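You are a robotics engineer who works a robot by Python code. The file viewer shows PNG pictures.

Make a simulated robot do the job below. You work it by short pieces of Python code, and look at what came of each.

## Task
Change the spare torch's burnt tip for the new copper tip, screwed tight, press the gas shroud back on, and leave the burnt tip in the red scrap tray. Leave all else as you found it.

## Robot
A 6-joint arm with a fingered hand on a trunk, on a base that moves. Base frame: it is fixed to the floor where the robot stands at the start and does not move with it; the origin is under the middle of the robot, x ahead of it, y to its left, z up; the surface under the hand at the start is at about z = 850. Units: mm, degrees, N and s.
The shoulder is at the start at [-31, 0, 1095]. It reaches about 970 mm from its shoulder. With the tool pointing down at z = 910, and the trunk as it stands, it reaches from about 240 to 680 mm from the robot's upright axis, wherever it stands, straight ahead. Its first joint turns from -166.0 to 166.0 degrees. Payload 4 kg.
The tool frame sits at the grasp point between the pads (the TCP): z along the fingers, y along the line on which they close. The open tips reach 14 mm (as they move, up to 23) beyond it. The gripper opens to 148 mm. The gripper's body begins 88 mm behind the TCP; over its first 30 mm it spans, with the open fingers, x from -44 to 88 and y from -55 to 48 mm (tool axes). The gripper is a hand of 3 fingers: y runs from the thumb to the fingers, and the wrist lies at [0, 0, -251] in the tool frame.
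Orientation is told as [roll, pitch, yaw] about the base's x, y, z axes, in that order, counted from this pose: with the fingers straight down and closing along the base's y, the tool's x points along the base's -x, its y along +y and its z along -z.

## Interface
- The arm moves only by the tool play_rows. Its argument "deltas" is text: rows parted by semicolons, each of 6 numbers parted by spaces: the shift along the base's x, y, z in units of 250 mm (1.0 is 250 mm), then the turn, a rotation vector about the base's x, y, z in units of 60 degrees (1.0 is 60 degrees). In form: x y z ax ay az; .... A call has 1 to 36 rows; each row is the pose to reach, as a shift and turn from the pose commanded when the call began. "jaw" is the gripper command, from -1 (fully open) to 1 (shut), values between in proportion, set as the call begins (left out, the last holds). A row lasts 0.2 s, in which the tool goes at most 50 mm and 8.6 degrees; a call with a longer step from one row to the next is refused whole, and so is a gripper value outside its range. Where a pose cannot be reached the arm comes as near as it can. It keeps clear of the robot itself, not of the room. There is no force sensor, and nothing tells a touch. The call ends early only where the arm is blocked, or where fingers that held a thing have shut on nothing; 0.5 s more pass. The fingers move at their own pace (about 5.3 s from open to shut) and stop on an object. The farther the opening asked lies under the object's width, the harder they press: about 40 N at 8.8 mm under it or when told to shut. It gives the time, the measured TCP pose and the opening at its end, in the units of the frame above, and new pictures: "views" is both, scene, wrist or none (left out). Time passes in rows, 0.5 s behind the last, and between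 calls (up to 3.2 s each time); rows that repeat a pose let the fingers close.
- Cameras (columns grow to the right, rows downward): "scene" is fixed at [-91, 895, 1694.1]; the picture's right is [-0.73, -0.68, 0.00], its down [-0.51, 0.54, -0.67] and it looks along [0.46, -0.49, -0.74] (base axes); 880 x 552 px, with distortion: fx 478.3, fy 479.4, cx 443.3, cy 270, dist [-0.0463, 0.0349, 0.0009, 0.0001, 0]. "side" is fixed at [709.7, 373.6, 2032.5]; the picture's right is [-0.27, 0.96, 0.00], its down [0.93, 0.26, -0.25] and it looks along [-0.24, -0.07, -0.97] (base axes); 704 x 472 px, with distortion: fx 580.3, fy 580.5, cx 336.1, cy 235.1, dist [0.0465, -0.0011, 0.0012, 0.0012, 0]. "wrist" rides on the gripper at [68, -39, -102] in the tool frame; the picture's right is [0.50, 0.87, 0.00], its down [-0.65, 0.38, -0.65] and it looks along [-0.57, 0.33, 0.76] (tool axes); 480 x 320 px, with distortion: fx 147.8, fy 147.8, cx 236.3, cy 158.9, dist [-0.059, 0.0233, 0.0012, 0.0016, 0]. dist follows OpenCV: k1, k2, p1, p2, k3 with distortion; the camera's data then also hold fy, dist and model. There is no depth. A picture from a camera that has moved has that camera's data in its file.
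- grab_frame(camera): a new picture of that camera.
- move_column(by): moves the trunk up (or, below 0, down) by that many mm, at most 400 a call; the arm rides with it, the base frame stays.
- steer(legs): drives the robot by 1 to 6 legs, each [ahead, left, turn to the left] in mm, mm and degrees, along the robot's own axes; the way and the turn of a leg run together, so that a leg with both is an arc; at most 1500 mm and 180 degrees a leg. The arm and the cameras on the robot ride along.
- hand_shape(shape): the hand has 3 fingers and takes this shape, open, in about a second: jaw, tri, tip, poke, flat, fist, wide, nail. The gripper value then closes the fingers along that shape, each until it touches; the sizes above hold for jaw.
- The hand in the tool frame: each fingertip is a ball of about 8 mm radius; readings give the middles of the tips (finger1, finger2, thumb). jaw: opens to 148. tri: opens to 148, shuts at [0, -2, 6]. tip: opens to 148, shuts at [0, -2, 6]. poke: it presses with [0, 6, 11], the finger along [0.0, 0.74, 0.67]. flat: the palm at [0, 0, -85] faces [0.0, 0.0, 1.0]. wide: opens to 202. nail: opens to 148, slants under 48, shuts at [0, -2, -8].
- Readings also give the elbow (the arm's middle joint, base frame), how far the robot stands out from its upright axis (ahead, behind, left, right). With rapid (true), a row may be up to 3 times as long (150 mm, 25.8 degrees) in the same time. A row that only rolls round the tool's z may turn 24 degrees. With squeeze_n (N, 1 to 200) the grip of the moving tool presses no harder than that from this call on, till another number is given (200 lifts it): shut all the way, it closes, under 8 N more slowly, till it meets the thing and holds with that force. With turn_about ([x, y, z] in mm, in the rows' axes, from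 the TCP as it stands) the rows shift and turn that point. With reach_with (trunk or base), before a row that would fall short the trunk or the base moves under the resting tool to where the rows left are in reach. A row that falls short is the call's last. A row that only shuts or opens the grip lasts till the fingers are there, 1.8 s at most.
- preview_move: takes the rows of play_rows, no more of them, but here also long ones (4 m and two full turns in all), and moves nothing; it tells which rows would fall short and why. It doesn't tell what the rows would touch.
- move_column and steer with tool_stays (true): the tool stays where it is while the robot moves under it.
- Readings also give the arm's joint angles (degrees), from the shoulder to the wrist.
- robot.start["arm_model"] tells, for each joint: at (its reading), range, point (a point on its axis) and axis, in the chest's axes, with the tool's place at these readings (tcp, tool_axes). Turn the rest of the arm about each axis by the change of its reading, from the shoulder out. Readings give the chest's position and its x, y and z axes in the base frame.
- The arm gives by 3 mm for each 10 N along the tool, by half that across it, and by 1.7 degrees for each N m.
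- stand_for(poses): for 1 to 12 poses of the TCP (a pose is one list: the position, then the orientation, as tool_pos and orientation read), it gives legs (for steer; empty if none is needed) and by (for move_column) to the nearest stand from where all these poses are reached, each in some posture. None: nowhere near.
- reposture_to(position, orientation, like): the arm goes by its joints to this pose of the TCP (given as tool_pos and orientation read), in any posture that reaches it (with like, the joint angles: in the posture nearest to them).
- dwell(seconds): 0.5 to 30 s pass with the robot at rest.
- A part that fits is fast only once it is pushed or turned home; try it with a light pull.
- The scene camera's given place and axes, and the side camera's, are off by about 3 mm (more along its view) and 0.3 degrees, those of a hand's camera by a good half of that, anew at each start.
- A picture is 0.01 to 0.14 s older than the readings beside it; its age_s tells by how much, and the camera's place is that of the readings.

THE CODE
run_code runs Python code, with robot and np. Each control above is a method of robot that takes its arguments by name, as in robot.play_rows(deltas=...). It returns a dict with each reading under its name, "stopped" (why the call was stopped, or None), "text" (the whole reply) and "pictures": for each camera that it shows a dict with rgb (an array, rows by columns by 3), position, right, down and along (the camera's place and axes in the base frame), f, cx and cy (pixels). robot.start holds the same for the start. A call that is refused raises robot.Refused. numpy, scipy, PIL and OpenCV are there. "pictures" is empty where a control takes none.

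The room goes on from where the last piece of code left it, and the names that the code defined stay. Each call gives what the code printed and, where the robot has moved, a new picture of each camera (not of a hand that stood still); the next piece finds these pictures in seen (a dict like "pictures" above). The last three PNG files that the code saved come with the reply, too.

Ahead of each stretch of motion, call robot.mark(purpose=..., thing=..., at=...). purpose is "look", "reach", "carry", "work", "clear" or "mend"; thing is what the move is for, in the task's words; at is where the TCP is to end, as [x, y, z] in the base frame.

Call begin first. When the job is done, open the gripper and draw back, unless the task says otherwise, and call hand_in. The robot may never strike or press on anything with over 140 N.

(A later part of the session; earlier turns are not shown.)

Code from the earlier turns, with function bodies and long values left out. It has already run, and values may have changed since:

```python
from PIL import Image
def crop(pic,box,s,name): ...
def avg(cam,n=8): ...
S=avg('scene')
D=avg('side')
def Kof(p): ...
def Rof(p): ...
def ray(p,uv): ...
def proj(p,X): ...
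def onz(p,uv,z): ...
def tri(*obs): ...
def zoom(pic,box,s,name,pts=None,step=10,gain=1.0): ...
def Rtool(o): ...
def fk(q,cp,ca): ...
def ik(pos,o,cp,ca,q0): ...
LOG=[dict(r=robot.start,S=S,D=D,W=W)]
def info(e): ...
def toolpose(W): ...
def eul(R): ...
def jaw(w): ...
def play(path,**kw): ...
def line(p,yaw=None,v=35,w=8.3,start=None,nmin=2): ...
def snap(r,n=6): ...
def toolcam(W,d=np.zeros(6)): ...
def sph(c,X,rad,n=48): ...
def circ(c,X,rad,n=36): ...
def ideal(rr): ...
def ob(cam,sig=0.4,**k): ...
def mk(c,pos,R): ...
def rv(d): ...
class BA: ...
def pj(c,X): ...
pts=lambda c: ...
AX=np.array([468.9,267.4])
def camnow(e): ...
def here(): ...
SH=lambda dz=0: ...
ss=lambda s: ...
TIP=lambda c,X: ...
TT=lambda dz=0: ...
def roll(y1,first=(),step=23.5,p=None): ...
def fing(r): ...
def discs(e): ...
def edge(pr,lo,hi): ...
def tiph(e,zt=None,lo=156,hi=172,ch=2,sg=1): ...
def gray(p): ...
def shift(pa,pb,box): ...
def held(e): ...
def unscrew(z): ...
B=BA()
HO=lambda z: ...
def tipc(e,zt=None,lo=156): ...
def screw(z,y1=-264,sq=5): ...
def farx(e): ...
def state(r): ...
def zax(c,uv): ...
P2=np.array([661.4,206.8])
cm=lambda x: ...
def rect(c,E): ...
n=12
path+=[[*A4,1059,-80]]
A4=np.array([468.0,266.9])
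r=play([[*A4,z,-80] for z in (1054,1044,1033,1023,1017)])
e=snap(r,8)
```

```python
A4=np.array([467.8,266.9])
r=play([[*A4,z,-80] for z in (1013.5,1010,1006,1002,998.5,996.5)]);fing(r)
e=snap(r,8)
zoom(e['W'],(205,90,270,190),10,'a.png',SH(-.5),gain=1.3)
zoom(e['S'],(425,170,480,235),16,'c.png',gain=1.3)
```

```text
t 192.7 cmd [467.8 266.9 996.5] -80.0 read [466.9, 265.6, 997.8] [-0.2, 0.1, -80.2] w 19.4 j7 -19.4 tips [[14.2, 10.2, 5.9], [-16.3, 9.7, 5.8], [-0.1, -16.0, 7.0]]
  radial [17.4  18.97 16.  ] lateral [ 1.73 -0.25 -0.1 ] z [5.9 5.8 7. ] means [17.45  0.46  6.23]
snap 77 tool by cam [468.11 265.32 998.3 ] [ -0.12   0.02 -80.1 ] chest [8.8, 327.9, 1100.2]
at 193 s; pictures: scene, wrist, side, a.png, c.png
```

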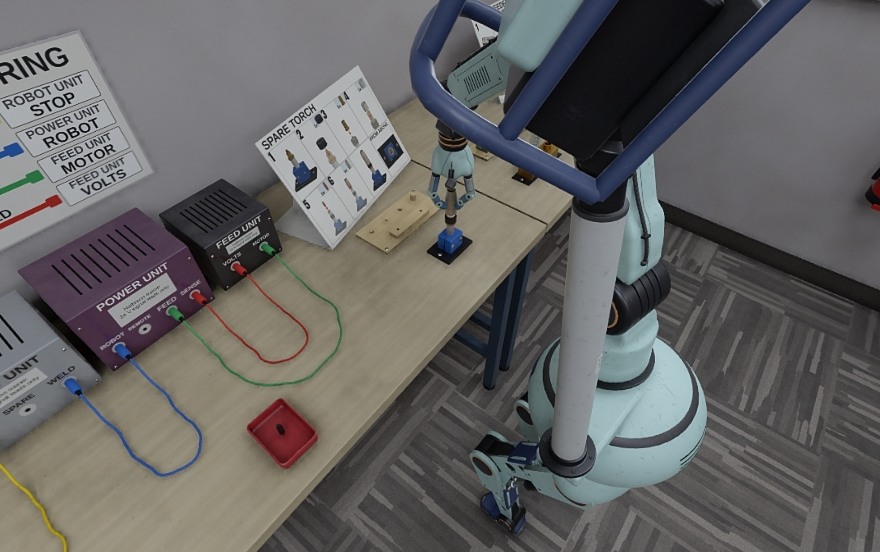

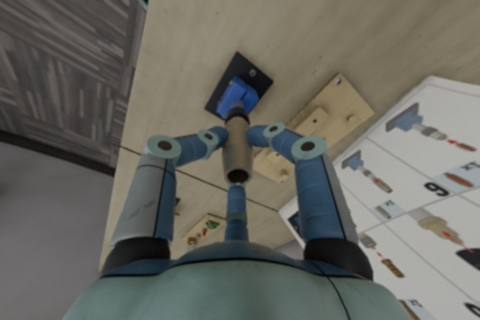

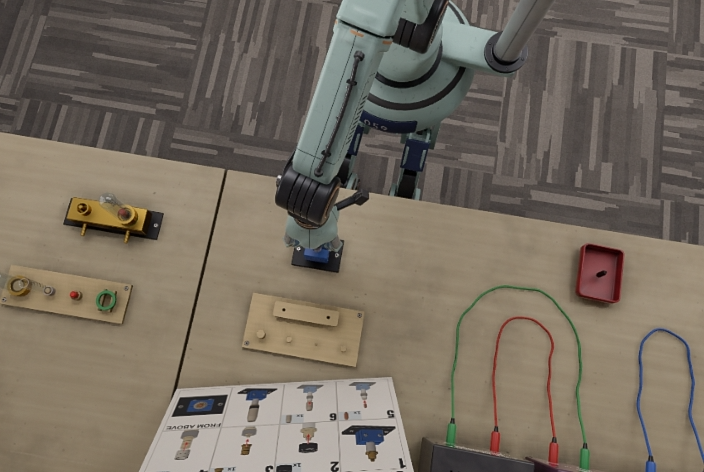

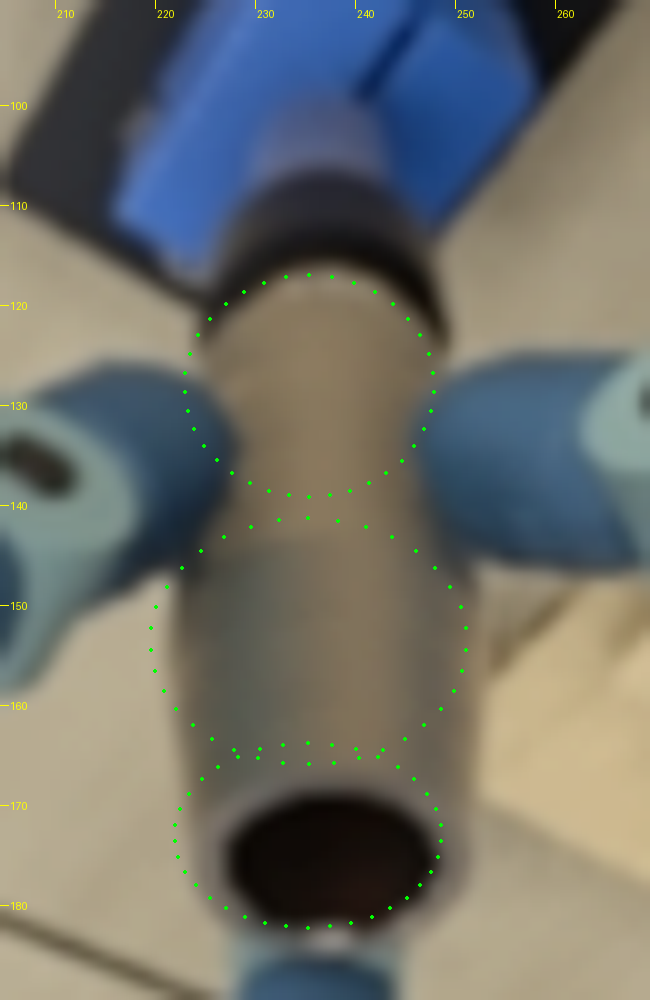

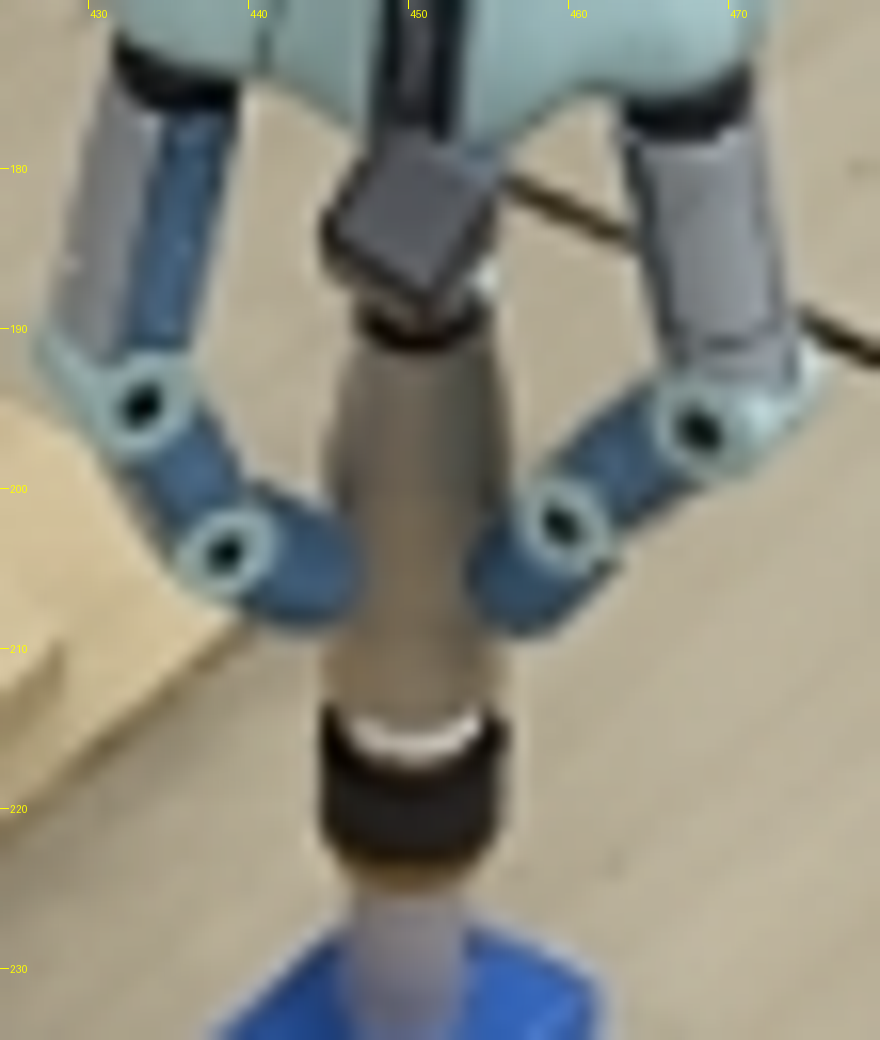

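```python
A5=np.array([468.2,267.5])
robot.mark(purpose="work",thing="gas shroud",at=[*A5,988])
r=play([[*A5,z,-80] for z in (994.5,992,989.5,987,985,983,981.5,980.5)],jaw=1,squeeze_n=40);fing(r)
e=snap(r,10)
def pair(pa,pb,box,s,name,gain=1.3):
    zoom(pa,box,s,'_1.jpg',gain=gain);zoom(pb,box,s,'_2.jpg',gain=gain)
    Image.fromarray(np.hstack([np.array(Image.open('_1.jpg')),np.array(Image.open('_2.jpg'))])).save(name)
pair(LOG[4]['W'],e['W'],(205,90,270,195),10,'a.png')
pair(LOG[4]['S'],e['S'],(432,180,470,235),16,'c.png')
```

```text
t 194.5 cmd [468.2 267.5 980.5] -80.0 read [466.4, 266.8, 986.6] [0.2, -0.1, -80.2] w 20.4 j7 -19.3 tips [[14.7, 10.0, 4.8], [-15.1, 11.2, 4.8], [-0.6, -15.3, 5.4]]
  radial [17.73 18.68 15.3 ] lateral [ 1.31 -2.15 -0.6 ] z [4.8 4.8 5.4] means [17.24 -0.48  5.  ]
snap 78 tool by cam [467.74 265.87 988.4 ] [  0.15  -0.09 -80.15] chest [8.3, 327.5, 1099.8]
at 195 s; pictures: scene, wrist, side, a.png, c.png
```

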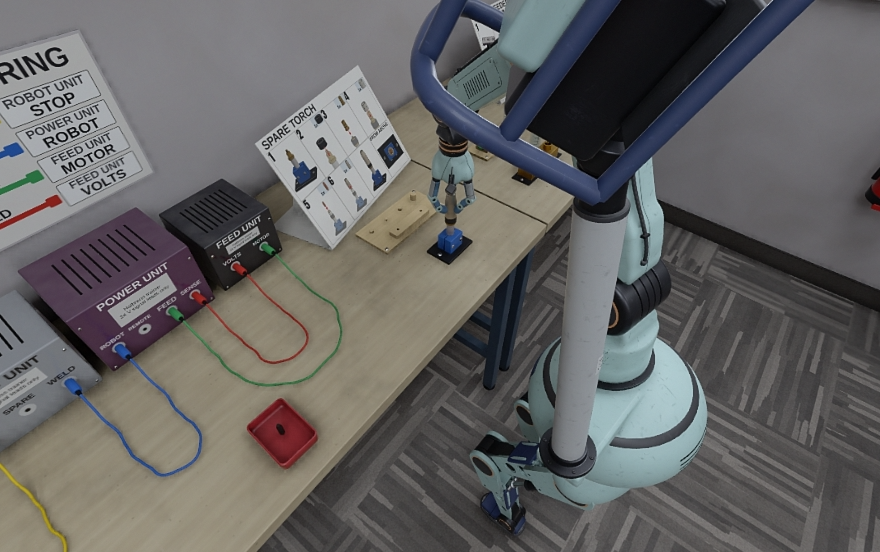

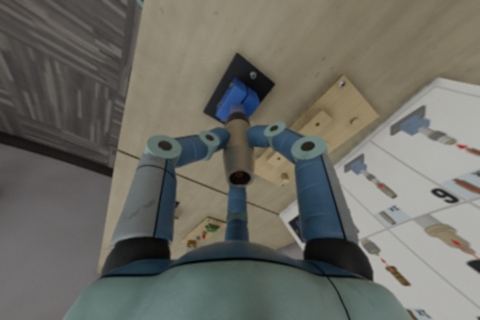

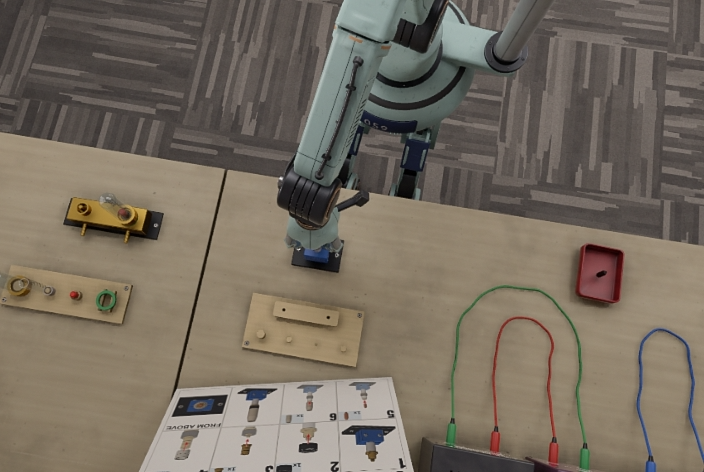

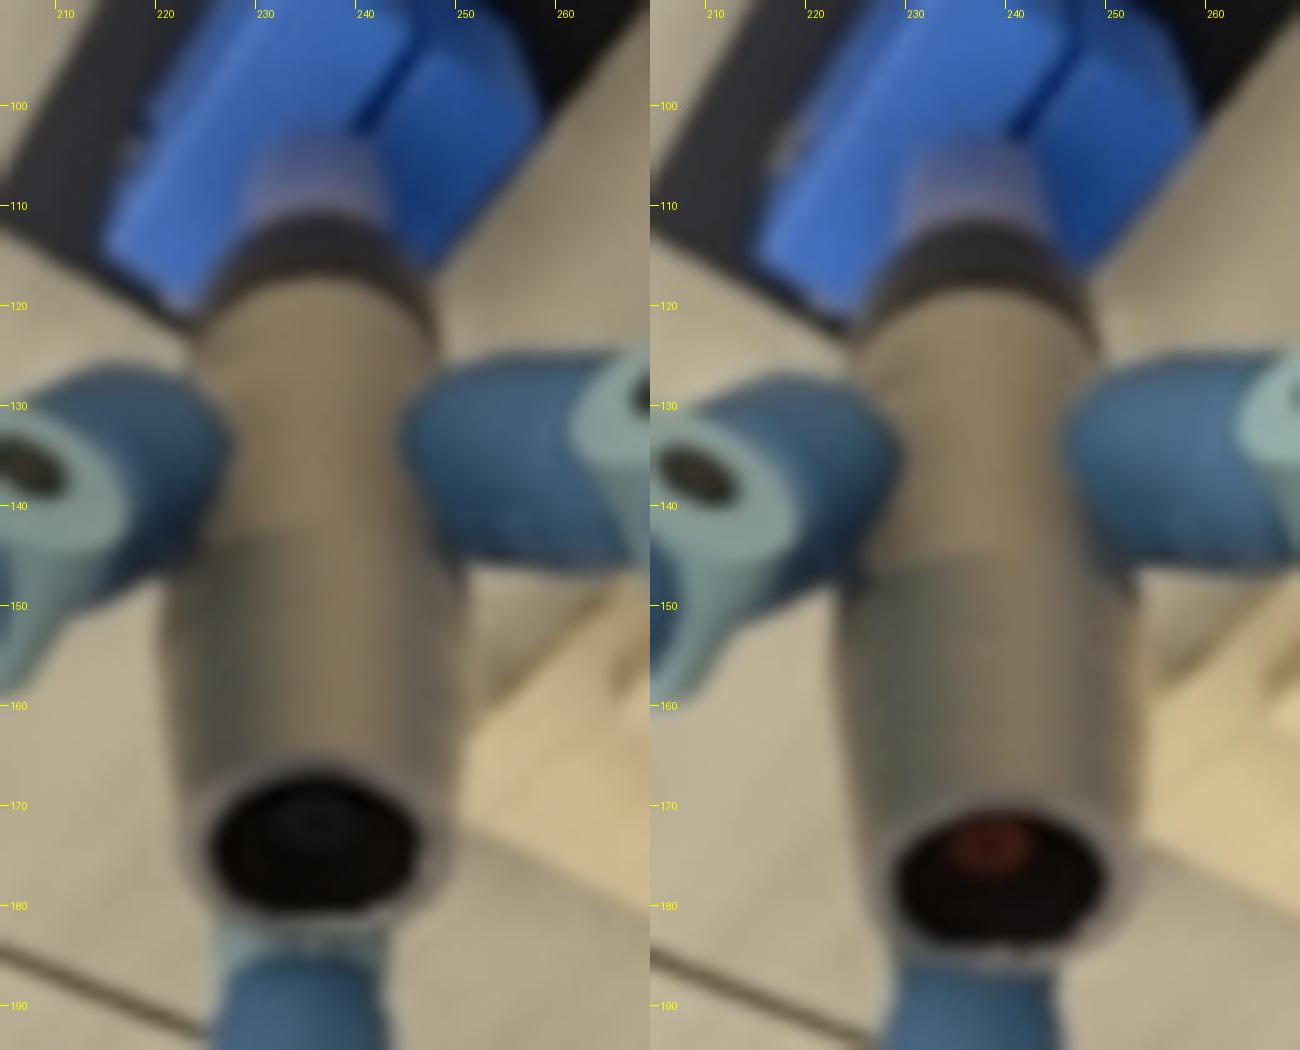

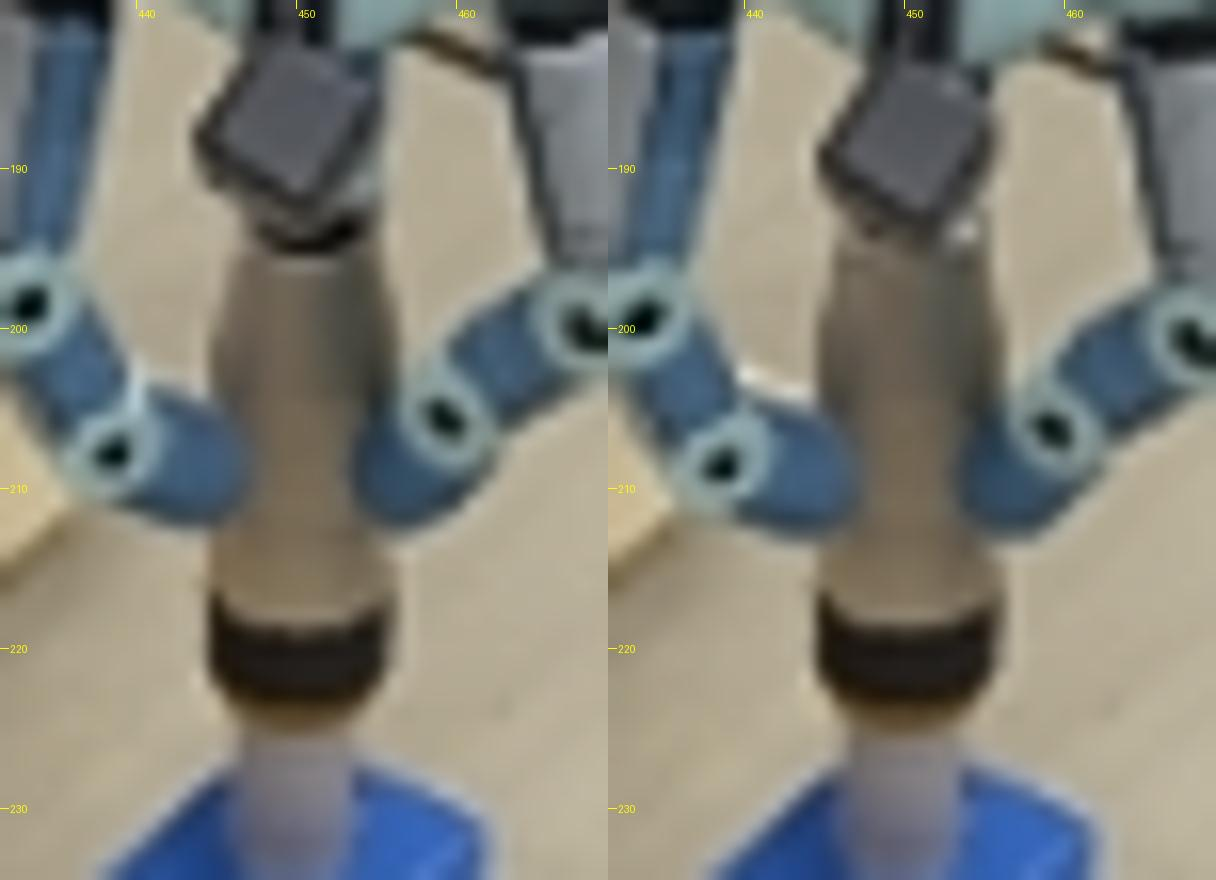

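```python
A5=np.array([468.6,267.8])
r=play([[*A5,z,-80] for z in (979,977.5,976.2,975.5)]);fing(r)
e=snap(r,10)
pair(LOG[4]['W'],e['W'],(205,90,270,195),10,'a.png',1.7)
pair(LOG[4]['S'],e['S'],(432,180,470,235),16,'c.png')
```

```text
t 195.4 cmd [468.6 267.8 975.5] -80.0 read [466.5, 267.4, 985.6] [0.2, -0.1, -80.2] w 21.1 j7 -19.3 tips [[16.0, 8.6, 5.5], [-14.4, 10.5, 4.7], [-0.6, -15.3, 5.4]]
  radial [18.16 17.72 15.3 ] lateral [-0.55 -1.89 -0.6 ] z [5.5 4.7 5.4] means [17.06 -1.02  5.2 ]
snap 79 tool by cam [467.09 266.53 986.03] [  0.22   0.01 -80.2 ] chest [8.8, 327.9, 1100.2]
at 196 s; pictures: scene, wrist, side, a.png, c.png
```

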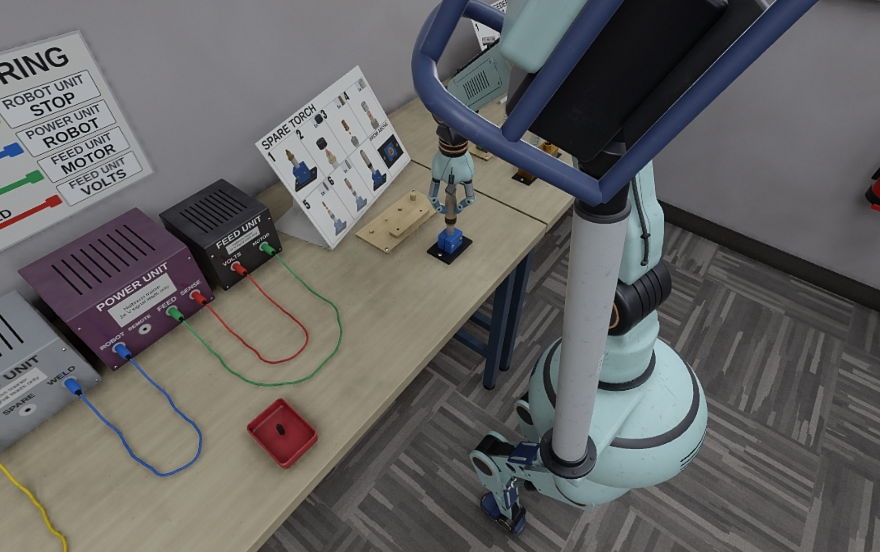

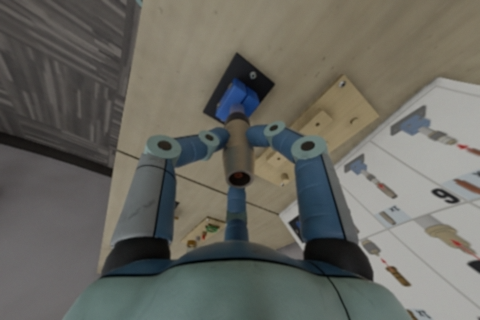

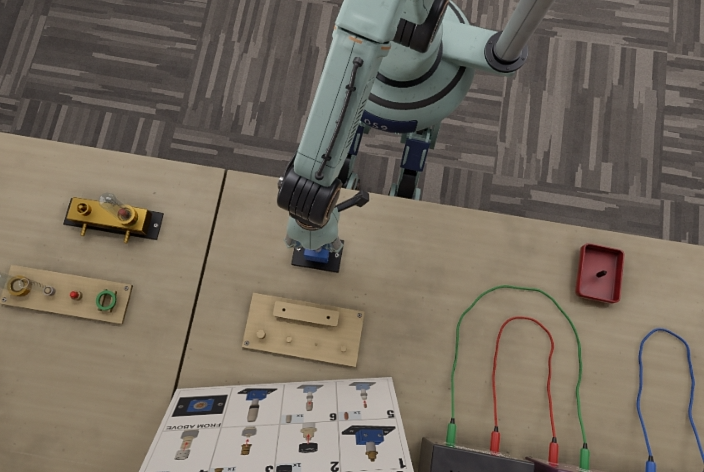

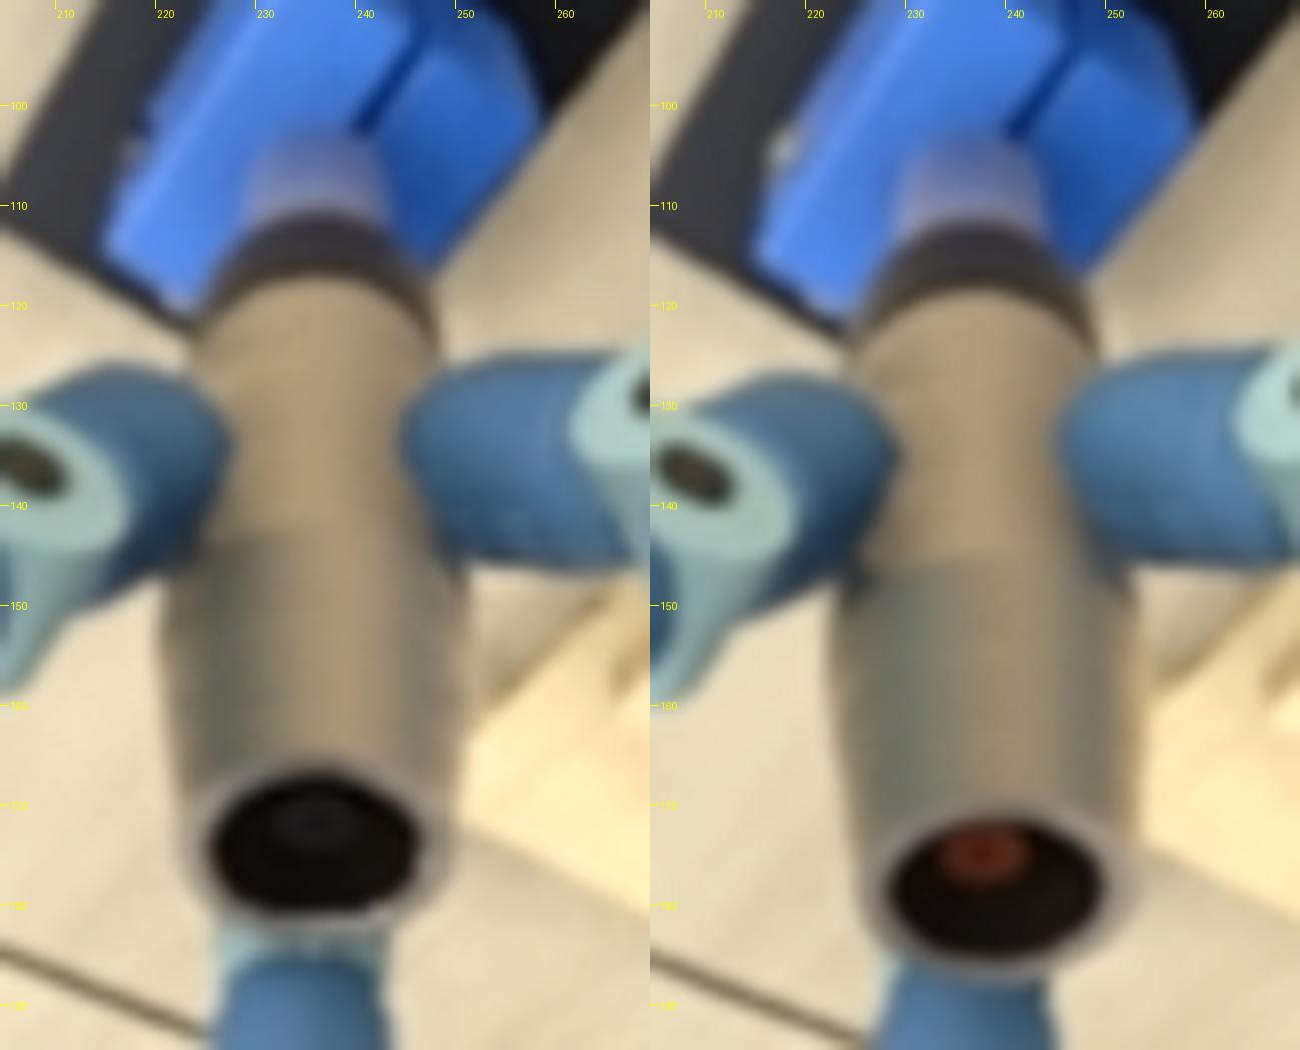

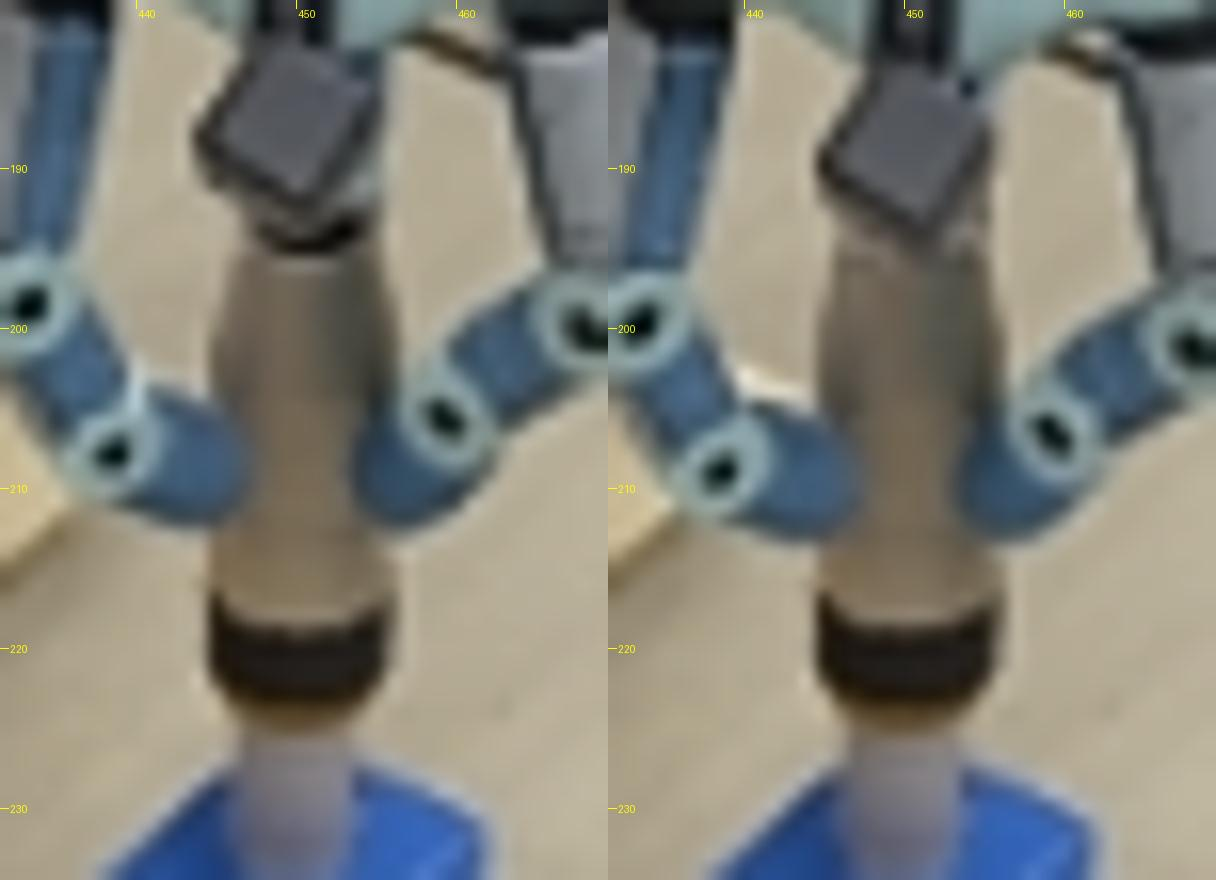

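```python
r=play([[*A5,z,-80] for z in (979,983,986,988,989.2,989.6)]);fing(r)
e=snap(r,10)
pair(LOG[79]['W'],e['W'],(205,90,270,195),10,'a.png',1.7)
pair(LOG[4]['S'],e['S'],(432,180,470,235),16,'c.png')
print('hand vs snap4 (989.3)',[ (i,(shift(LOG[4]['S'],LOG[i]['S'],(428,150,478,182))/[1,-.4]).round(2)) for i in (3,77,78,79,80)])
```

```text
t 196.9 cmd [468.6 267.8 989.6] -80.0 read [467.1, 267.6, 987.2] [-0.4, 0.1, -80.2] w 20.8 j7 -19.3 tips [[16.0, 8.6, 5.5], [-15.8, 9.4, 5.0], [-0.6, -15.3, 5.4]]
  radial [18.16 18.38 15.3 ] lateral [-0.55 -0.24 -0.6 ] z [5.5 5.  5.4] means [17.28 -0.46  5.3 ]
snap 80 tool by cam [466.32 266.47 988.57] [ -0.14   0.12 -80.12] chest [9.3, 326.9, 1101.4]
hand vs snap4 (989.3) [(3, array([-0.37,  1.93])), (77, array([ 0.66, 10.54])), (78, array([ 1. , -2.3])), (79, array([ 0.9 , -3.15])), (80, array([ 0.48, -1.09]))]
at 197 s; pictures: scene, wrist, side, a.png, c.png
```

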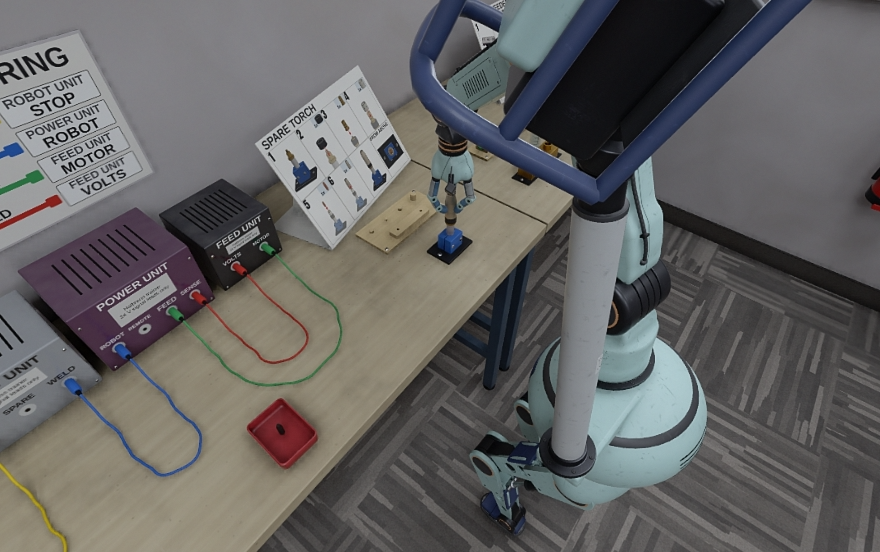

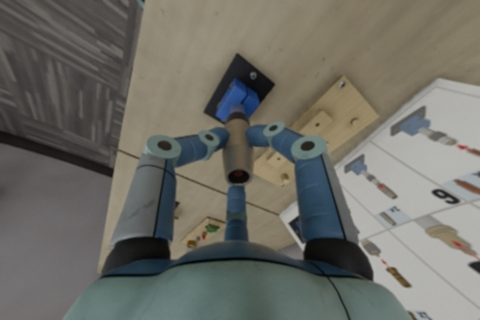

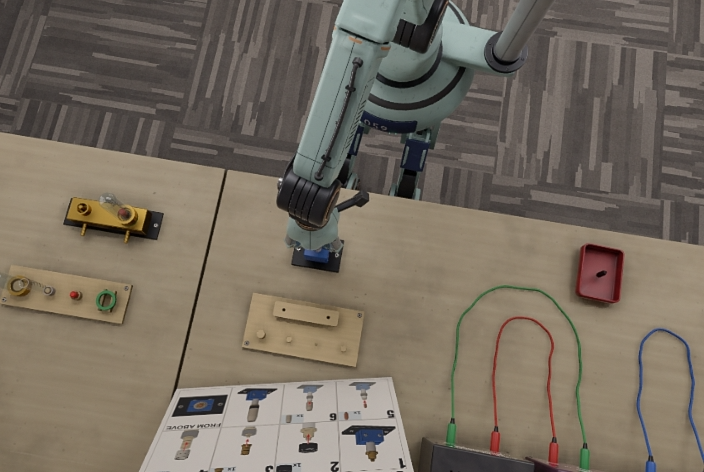

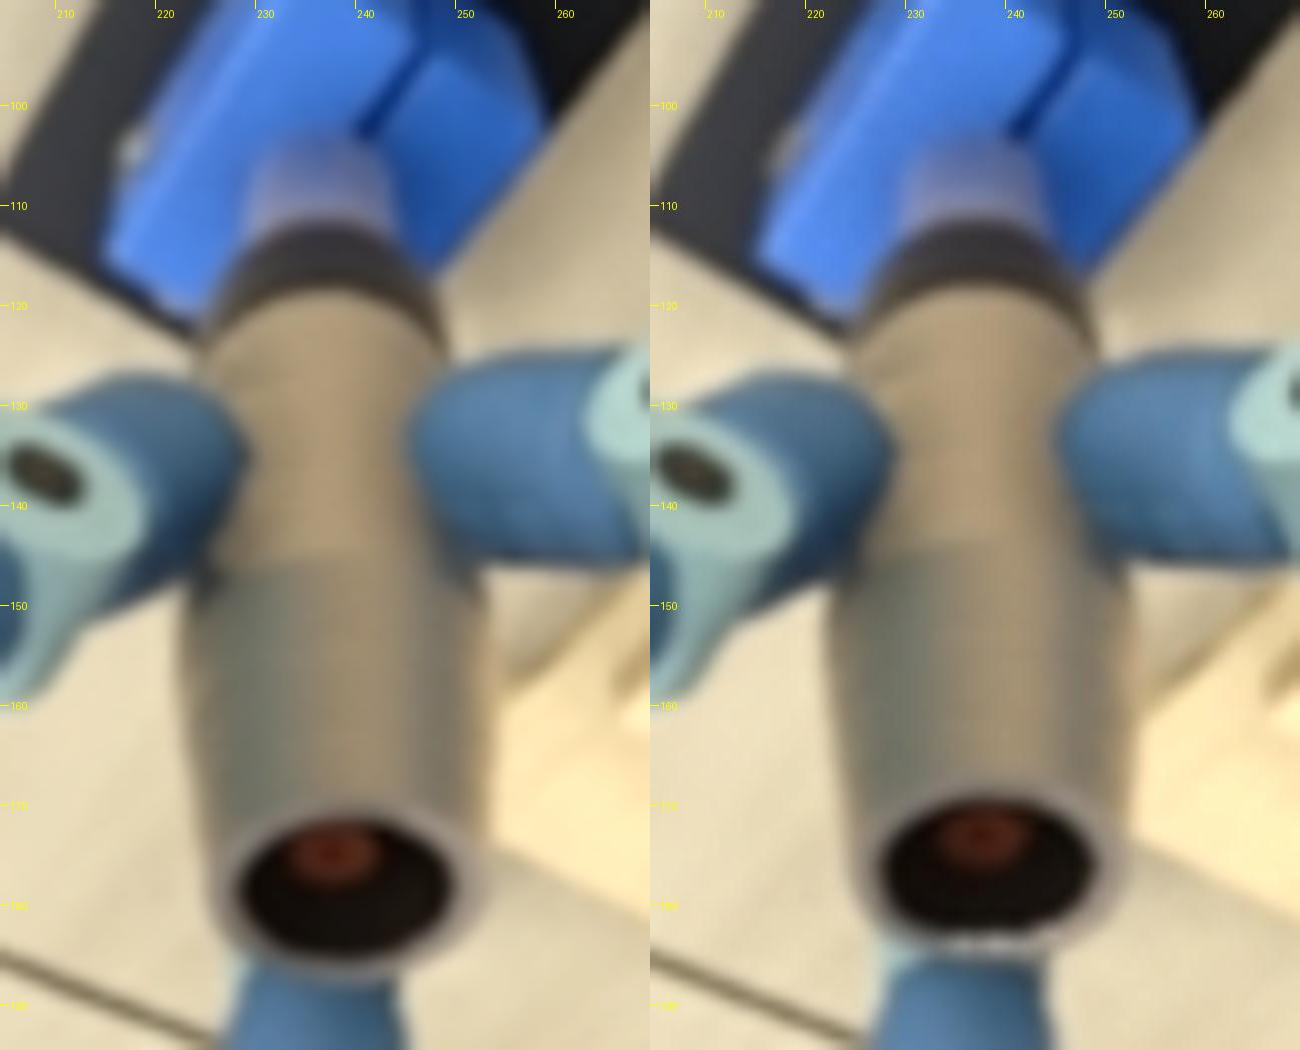

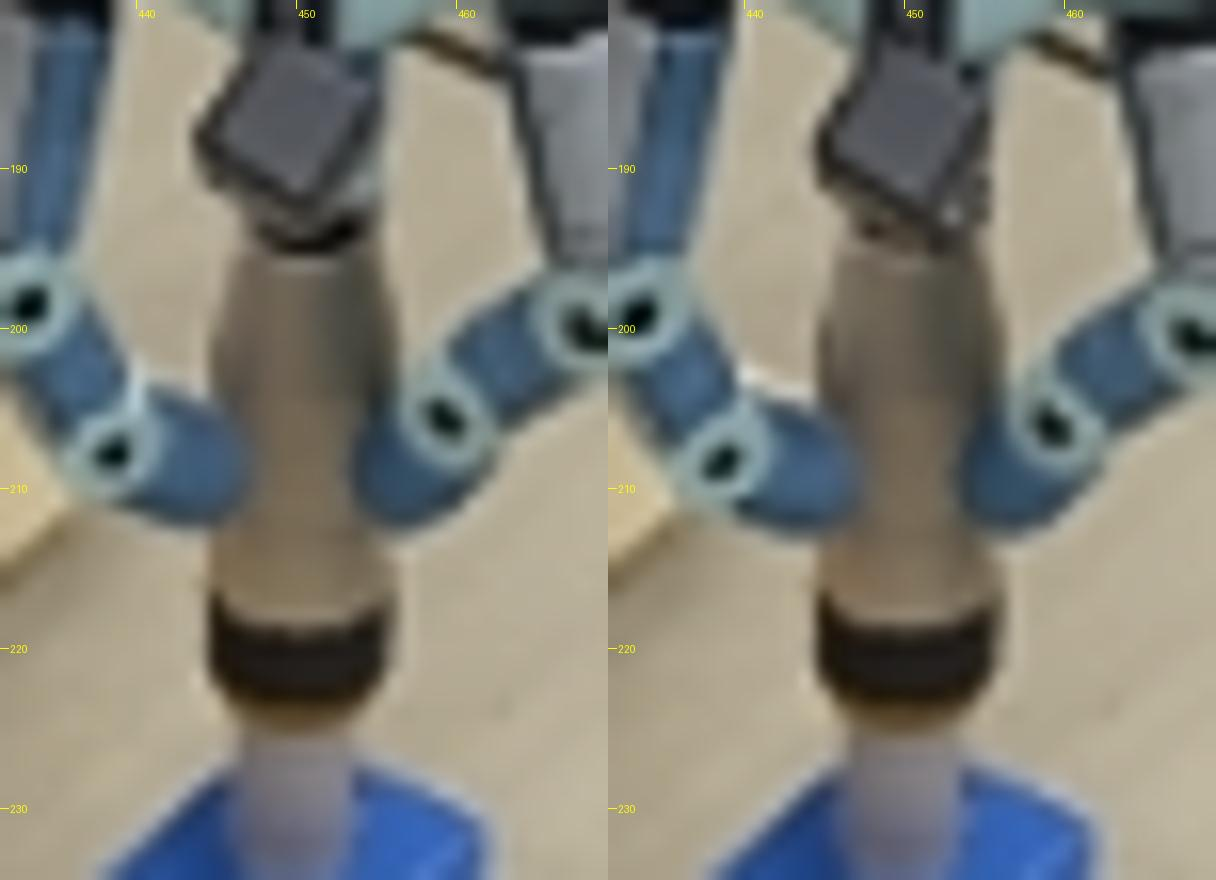

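```python
r=play([[*A5,z,-80] for z in (990.5,991.1)]);fing(r)
e=snap(r,10)
pair(LOG[80]['W'],e['W'],(205,90,270,195),10,'a.png',1.7)
print('hand vs snap4 (989.3)',[ (i,(shift(LOG[4]['S'],LOG[i]['S'],(428,150,478,182))/[1,-.4]).round(2)) for i in (79,80,81)])
for i in (79,81): print(i,'tip',shift(LOG[80]['W'],LOG[i]['W'],(232,171,244,179)),'rim',shift(LOG[80]['W'],LOG[i]['W'],(225,166,253,186)),'collar',shift(LOG[80]['W'],LOG[i]['W'],(226,104,248,115)))
```

```text
t 197.4 cmd [468.6 267.8 991.1] -80.0 read [467.2, 267.5, 987.4] [-0.4, 0.1, -80.2] w 20.8 j7 -19.3 tips [[16.0, 8.6, 5.5], [-15.8, 9.4, 5.0], [-0.6, -15.3, 5.4]]
  radial [18.16 18.38 15.3 ] lateral [-0.55 -0.24 -0.6 ] z [5.5 5.  5.4] means [17.28 -0.46  5.3 ]
snap 81 tool by cam [466.4  266.4  988.69] [ -0.21   0.14 -80.11] chest [9.4, 327.0, 1101.4]
hand vs snap4 (989.3) [(79, array([ 0.9 , -3.15])), (80, array([ 0.48, -1.09])), (81, array([ 0.51, -0.97]))]
79 tip [0.18 2.26] rim [0.72 2.29] collar [-0.04  0.3 ]
81 tip [ 0.02 -0.04] rim [ 0.03 -0.15] collar [ 0.07 -0.02]
at 197 s; pictures: scene, wrist, side, a.png
```

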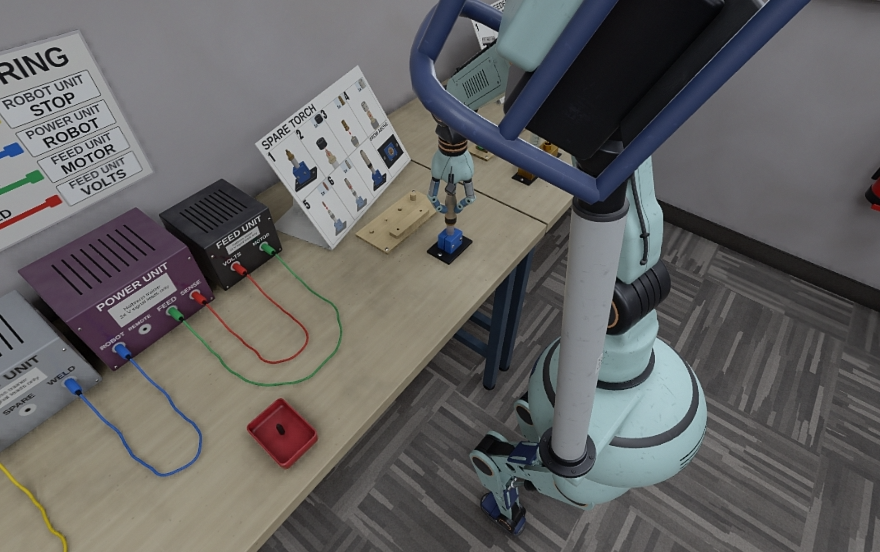

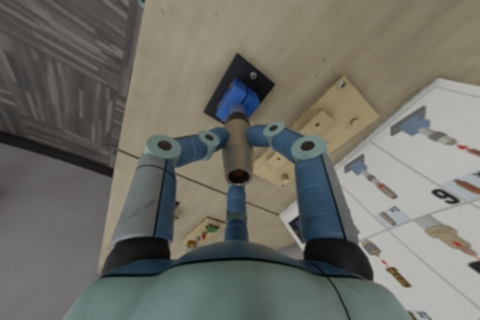

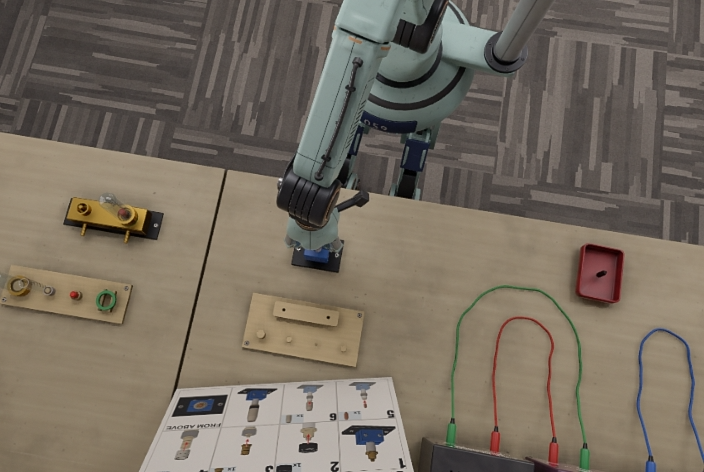

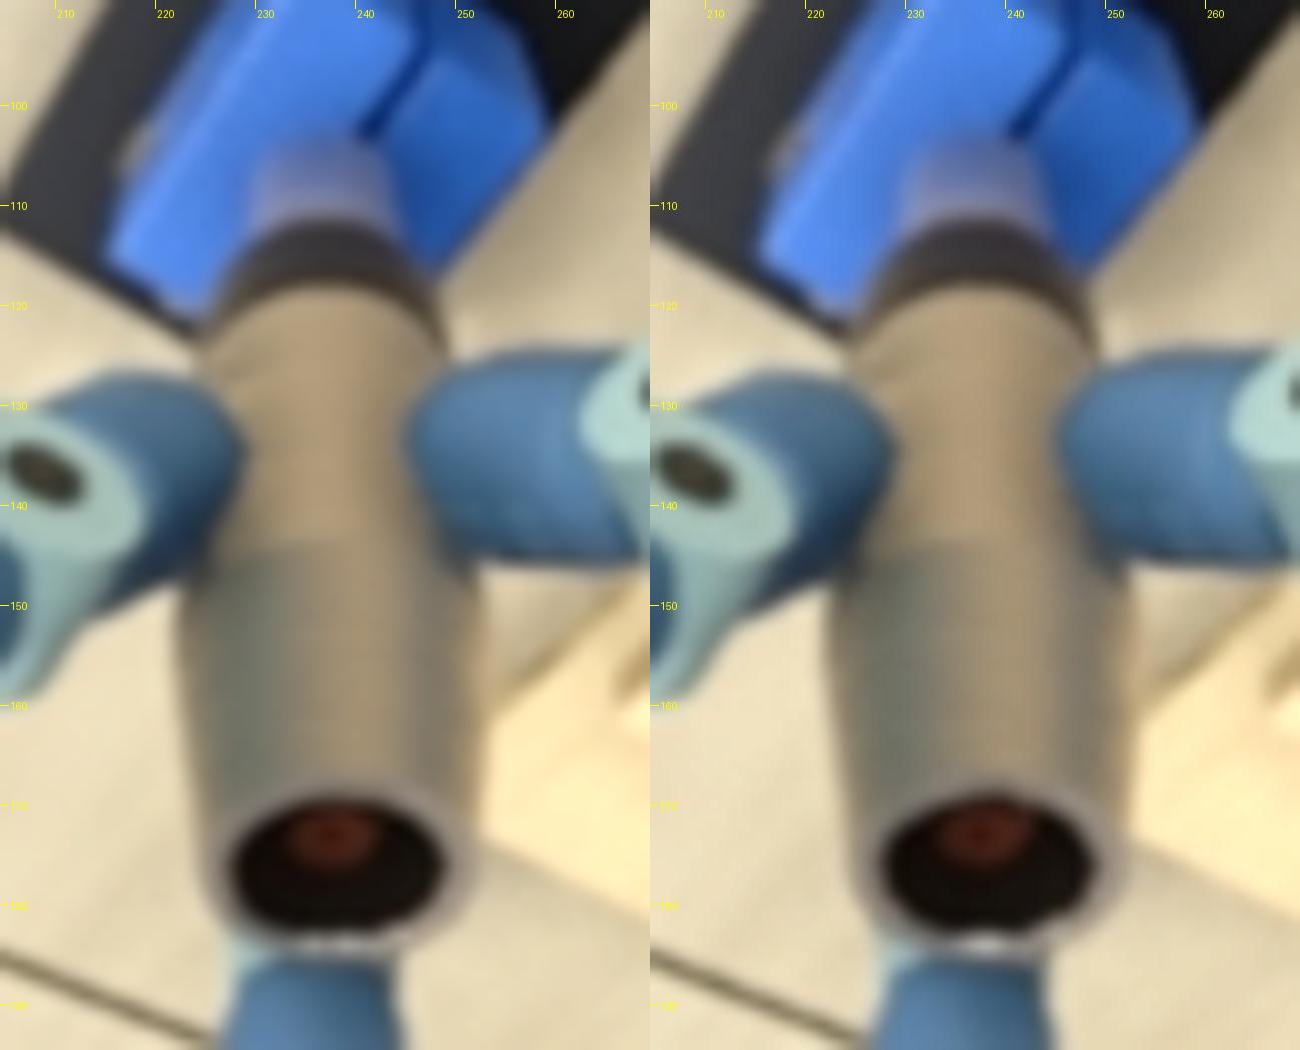

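```python
END=[430,250,1130]
robot.mark(purpose="clear",thing="gas shroud",at=END)
r=play([[*A5,988.3,-80]],jaw=jaw(60))
e=snap(r,8);fing(r)
if r['gripper_width']<33: r=play(here());e=snap(r,8)
pair(LOG[3]['W'],e['W'],(205,90,270,195),10,'a.png',1.7)
r=play([[*A5,z,-80] for z in (996,1014,1038,1064)]+[[462,265,1090,-80],[448,258,1112,-80],[435,252,1126,-80],[*END,-80]])
e=snap(r,10)
pair(S,e['S'],(425,180,480,270),11,'b.png')
pair(D,e['D'],(285,215,350,280),10,'c.png',1.1)
print('shroud top shift, scene px',shift(S,e['S'],(442,187,459,201)))
```

```text
t 198.1 cmd [468.6 267.8 988.3] -80.0 read [467.5, 268.7, 988.3] [-0.1, 0.1, -80.2] w 26.6 j7 -19.2 tips [[19.4, 10.0, 4.8], [-18.4, 10.7, 6.1], [0.0, -20.1, 5.9]]
snap 82 tool by cam [467.95 266.89 988.74] [ -0.15   0.05 -80.18] chest [9.3, 327.0, 1101.6]
  radial [21.8  21.28 20.1 ] lateral [-1.04 -0.07  0.  ] z [4.8 6.1 5.9] means [21.06 -0.37  5.6 ]
t 198.7 cmd [468.6 267.8 988.3] -80.0 read [467.5, 268.8, 988.3] [-0.2, 0.1, -80.2] w 61.4 j7 -19.2 tips [[32.2, 19.0, 4.9], [-33.3, 19.5, 5.9], [0.3, -38.4, 4.6]]
snap 83 tool by cam [467.8  266.8  988.61] [ -0.18   0.06 -80.18] chest [9.3, 327.1, 1101.5]
t 200.6 cmd [ 430.  250. 1130.] -80.0 read [429.8, 251.6, 1129.8] [0.0, 0.1, -80.2] w 61.4 j7 -23.0 tips [[32.1, 19.1, 5.8], [-33.3, 19.5, 5.9], [0.3, -38.4, 4.6]]
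snap 84 tool by cam [ 430.29  248.78 1131.29] [  0.13   0.08 -80.12] chest [9.1, 327.1, 1101.5]
shroud top shift, scene px [-0.02 -0.11]
at 201 s; pictures: scene, wrist, side, a.png, b.png, c.png
```

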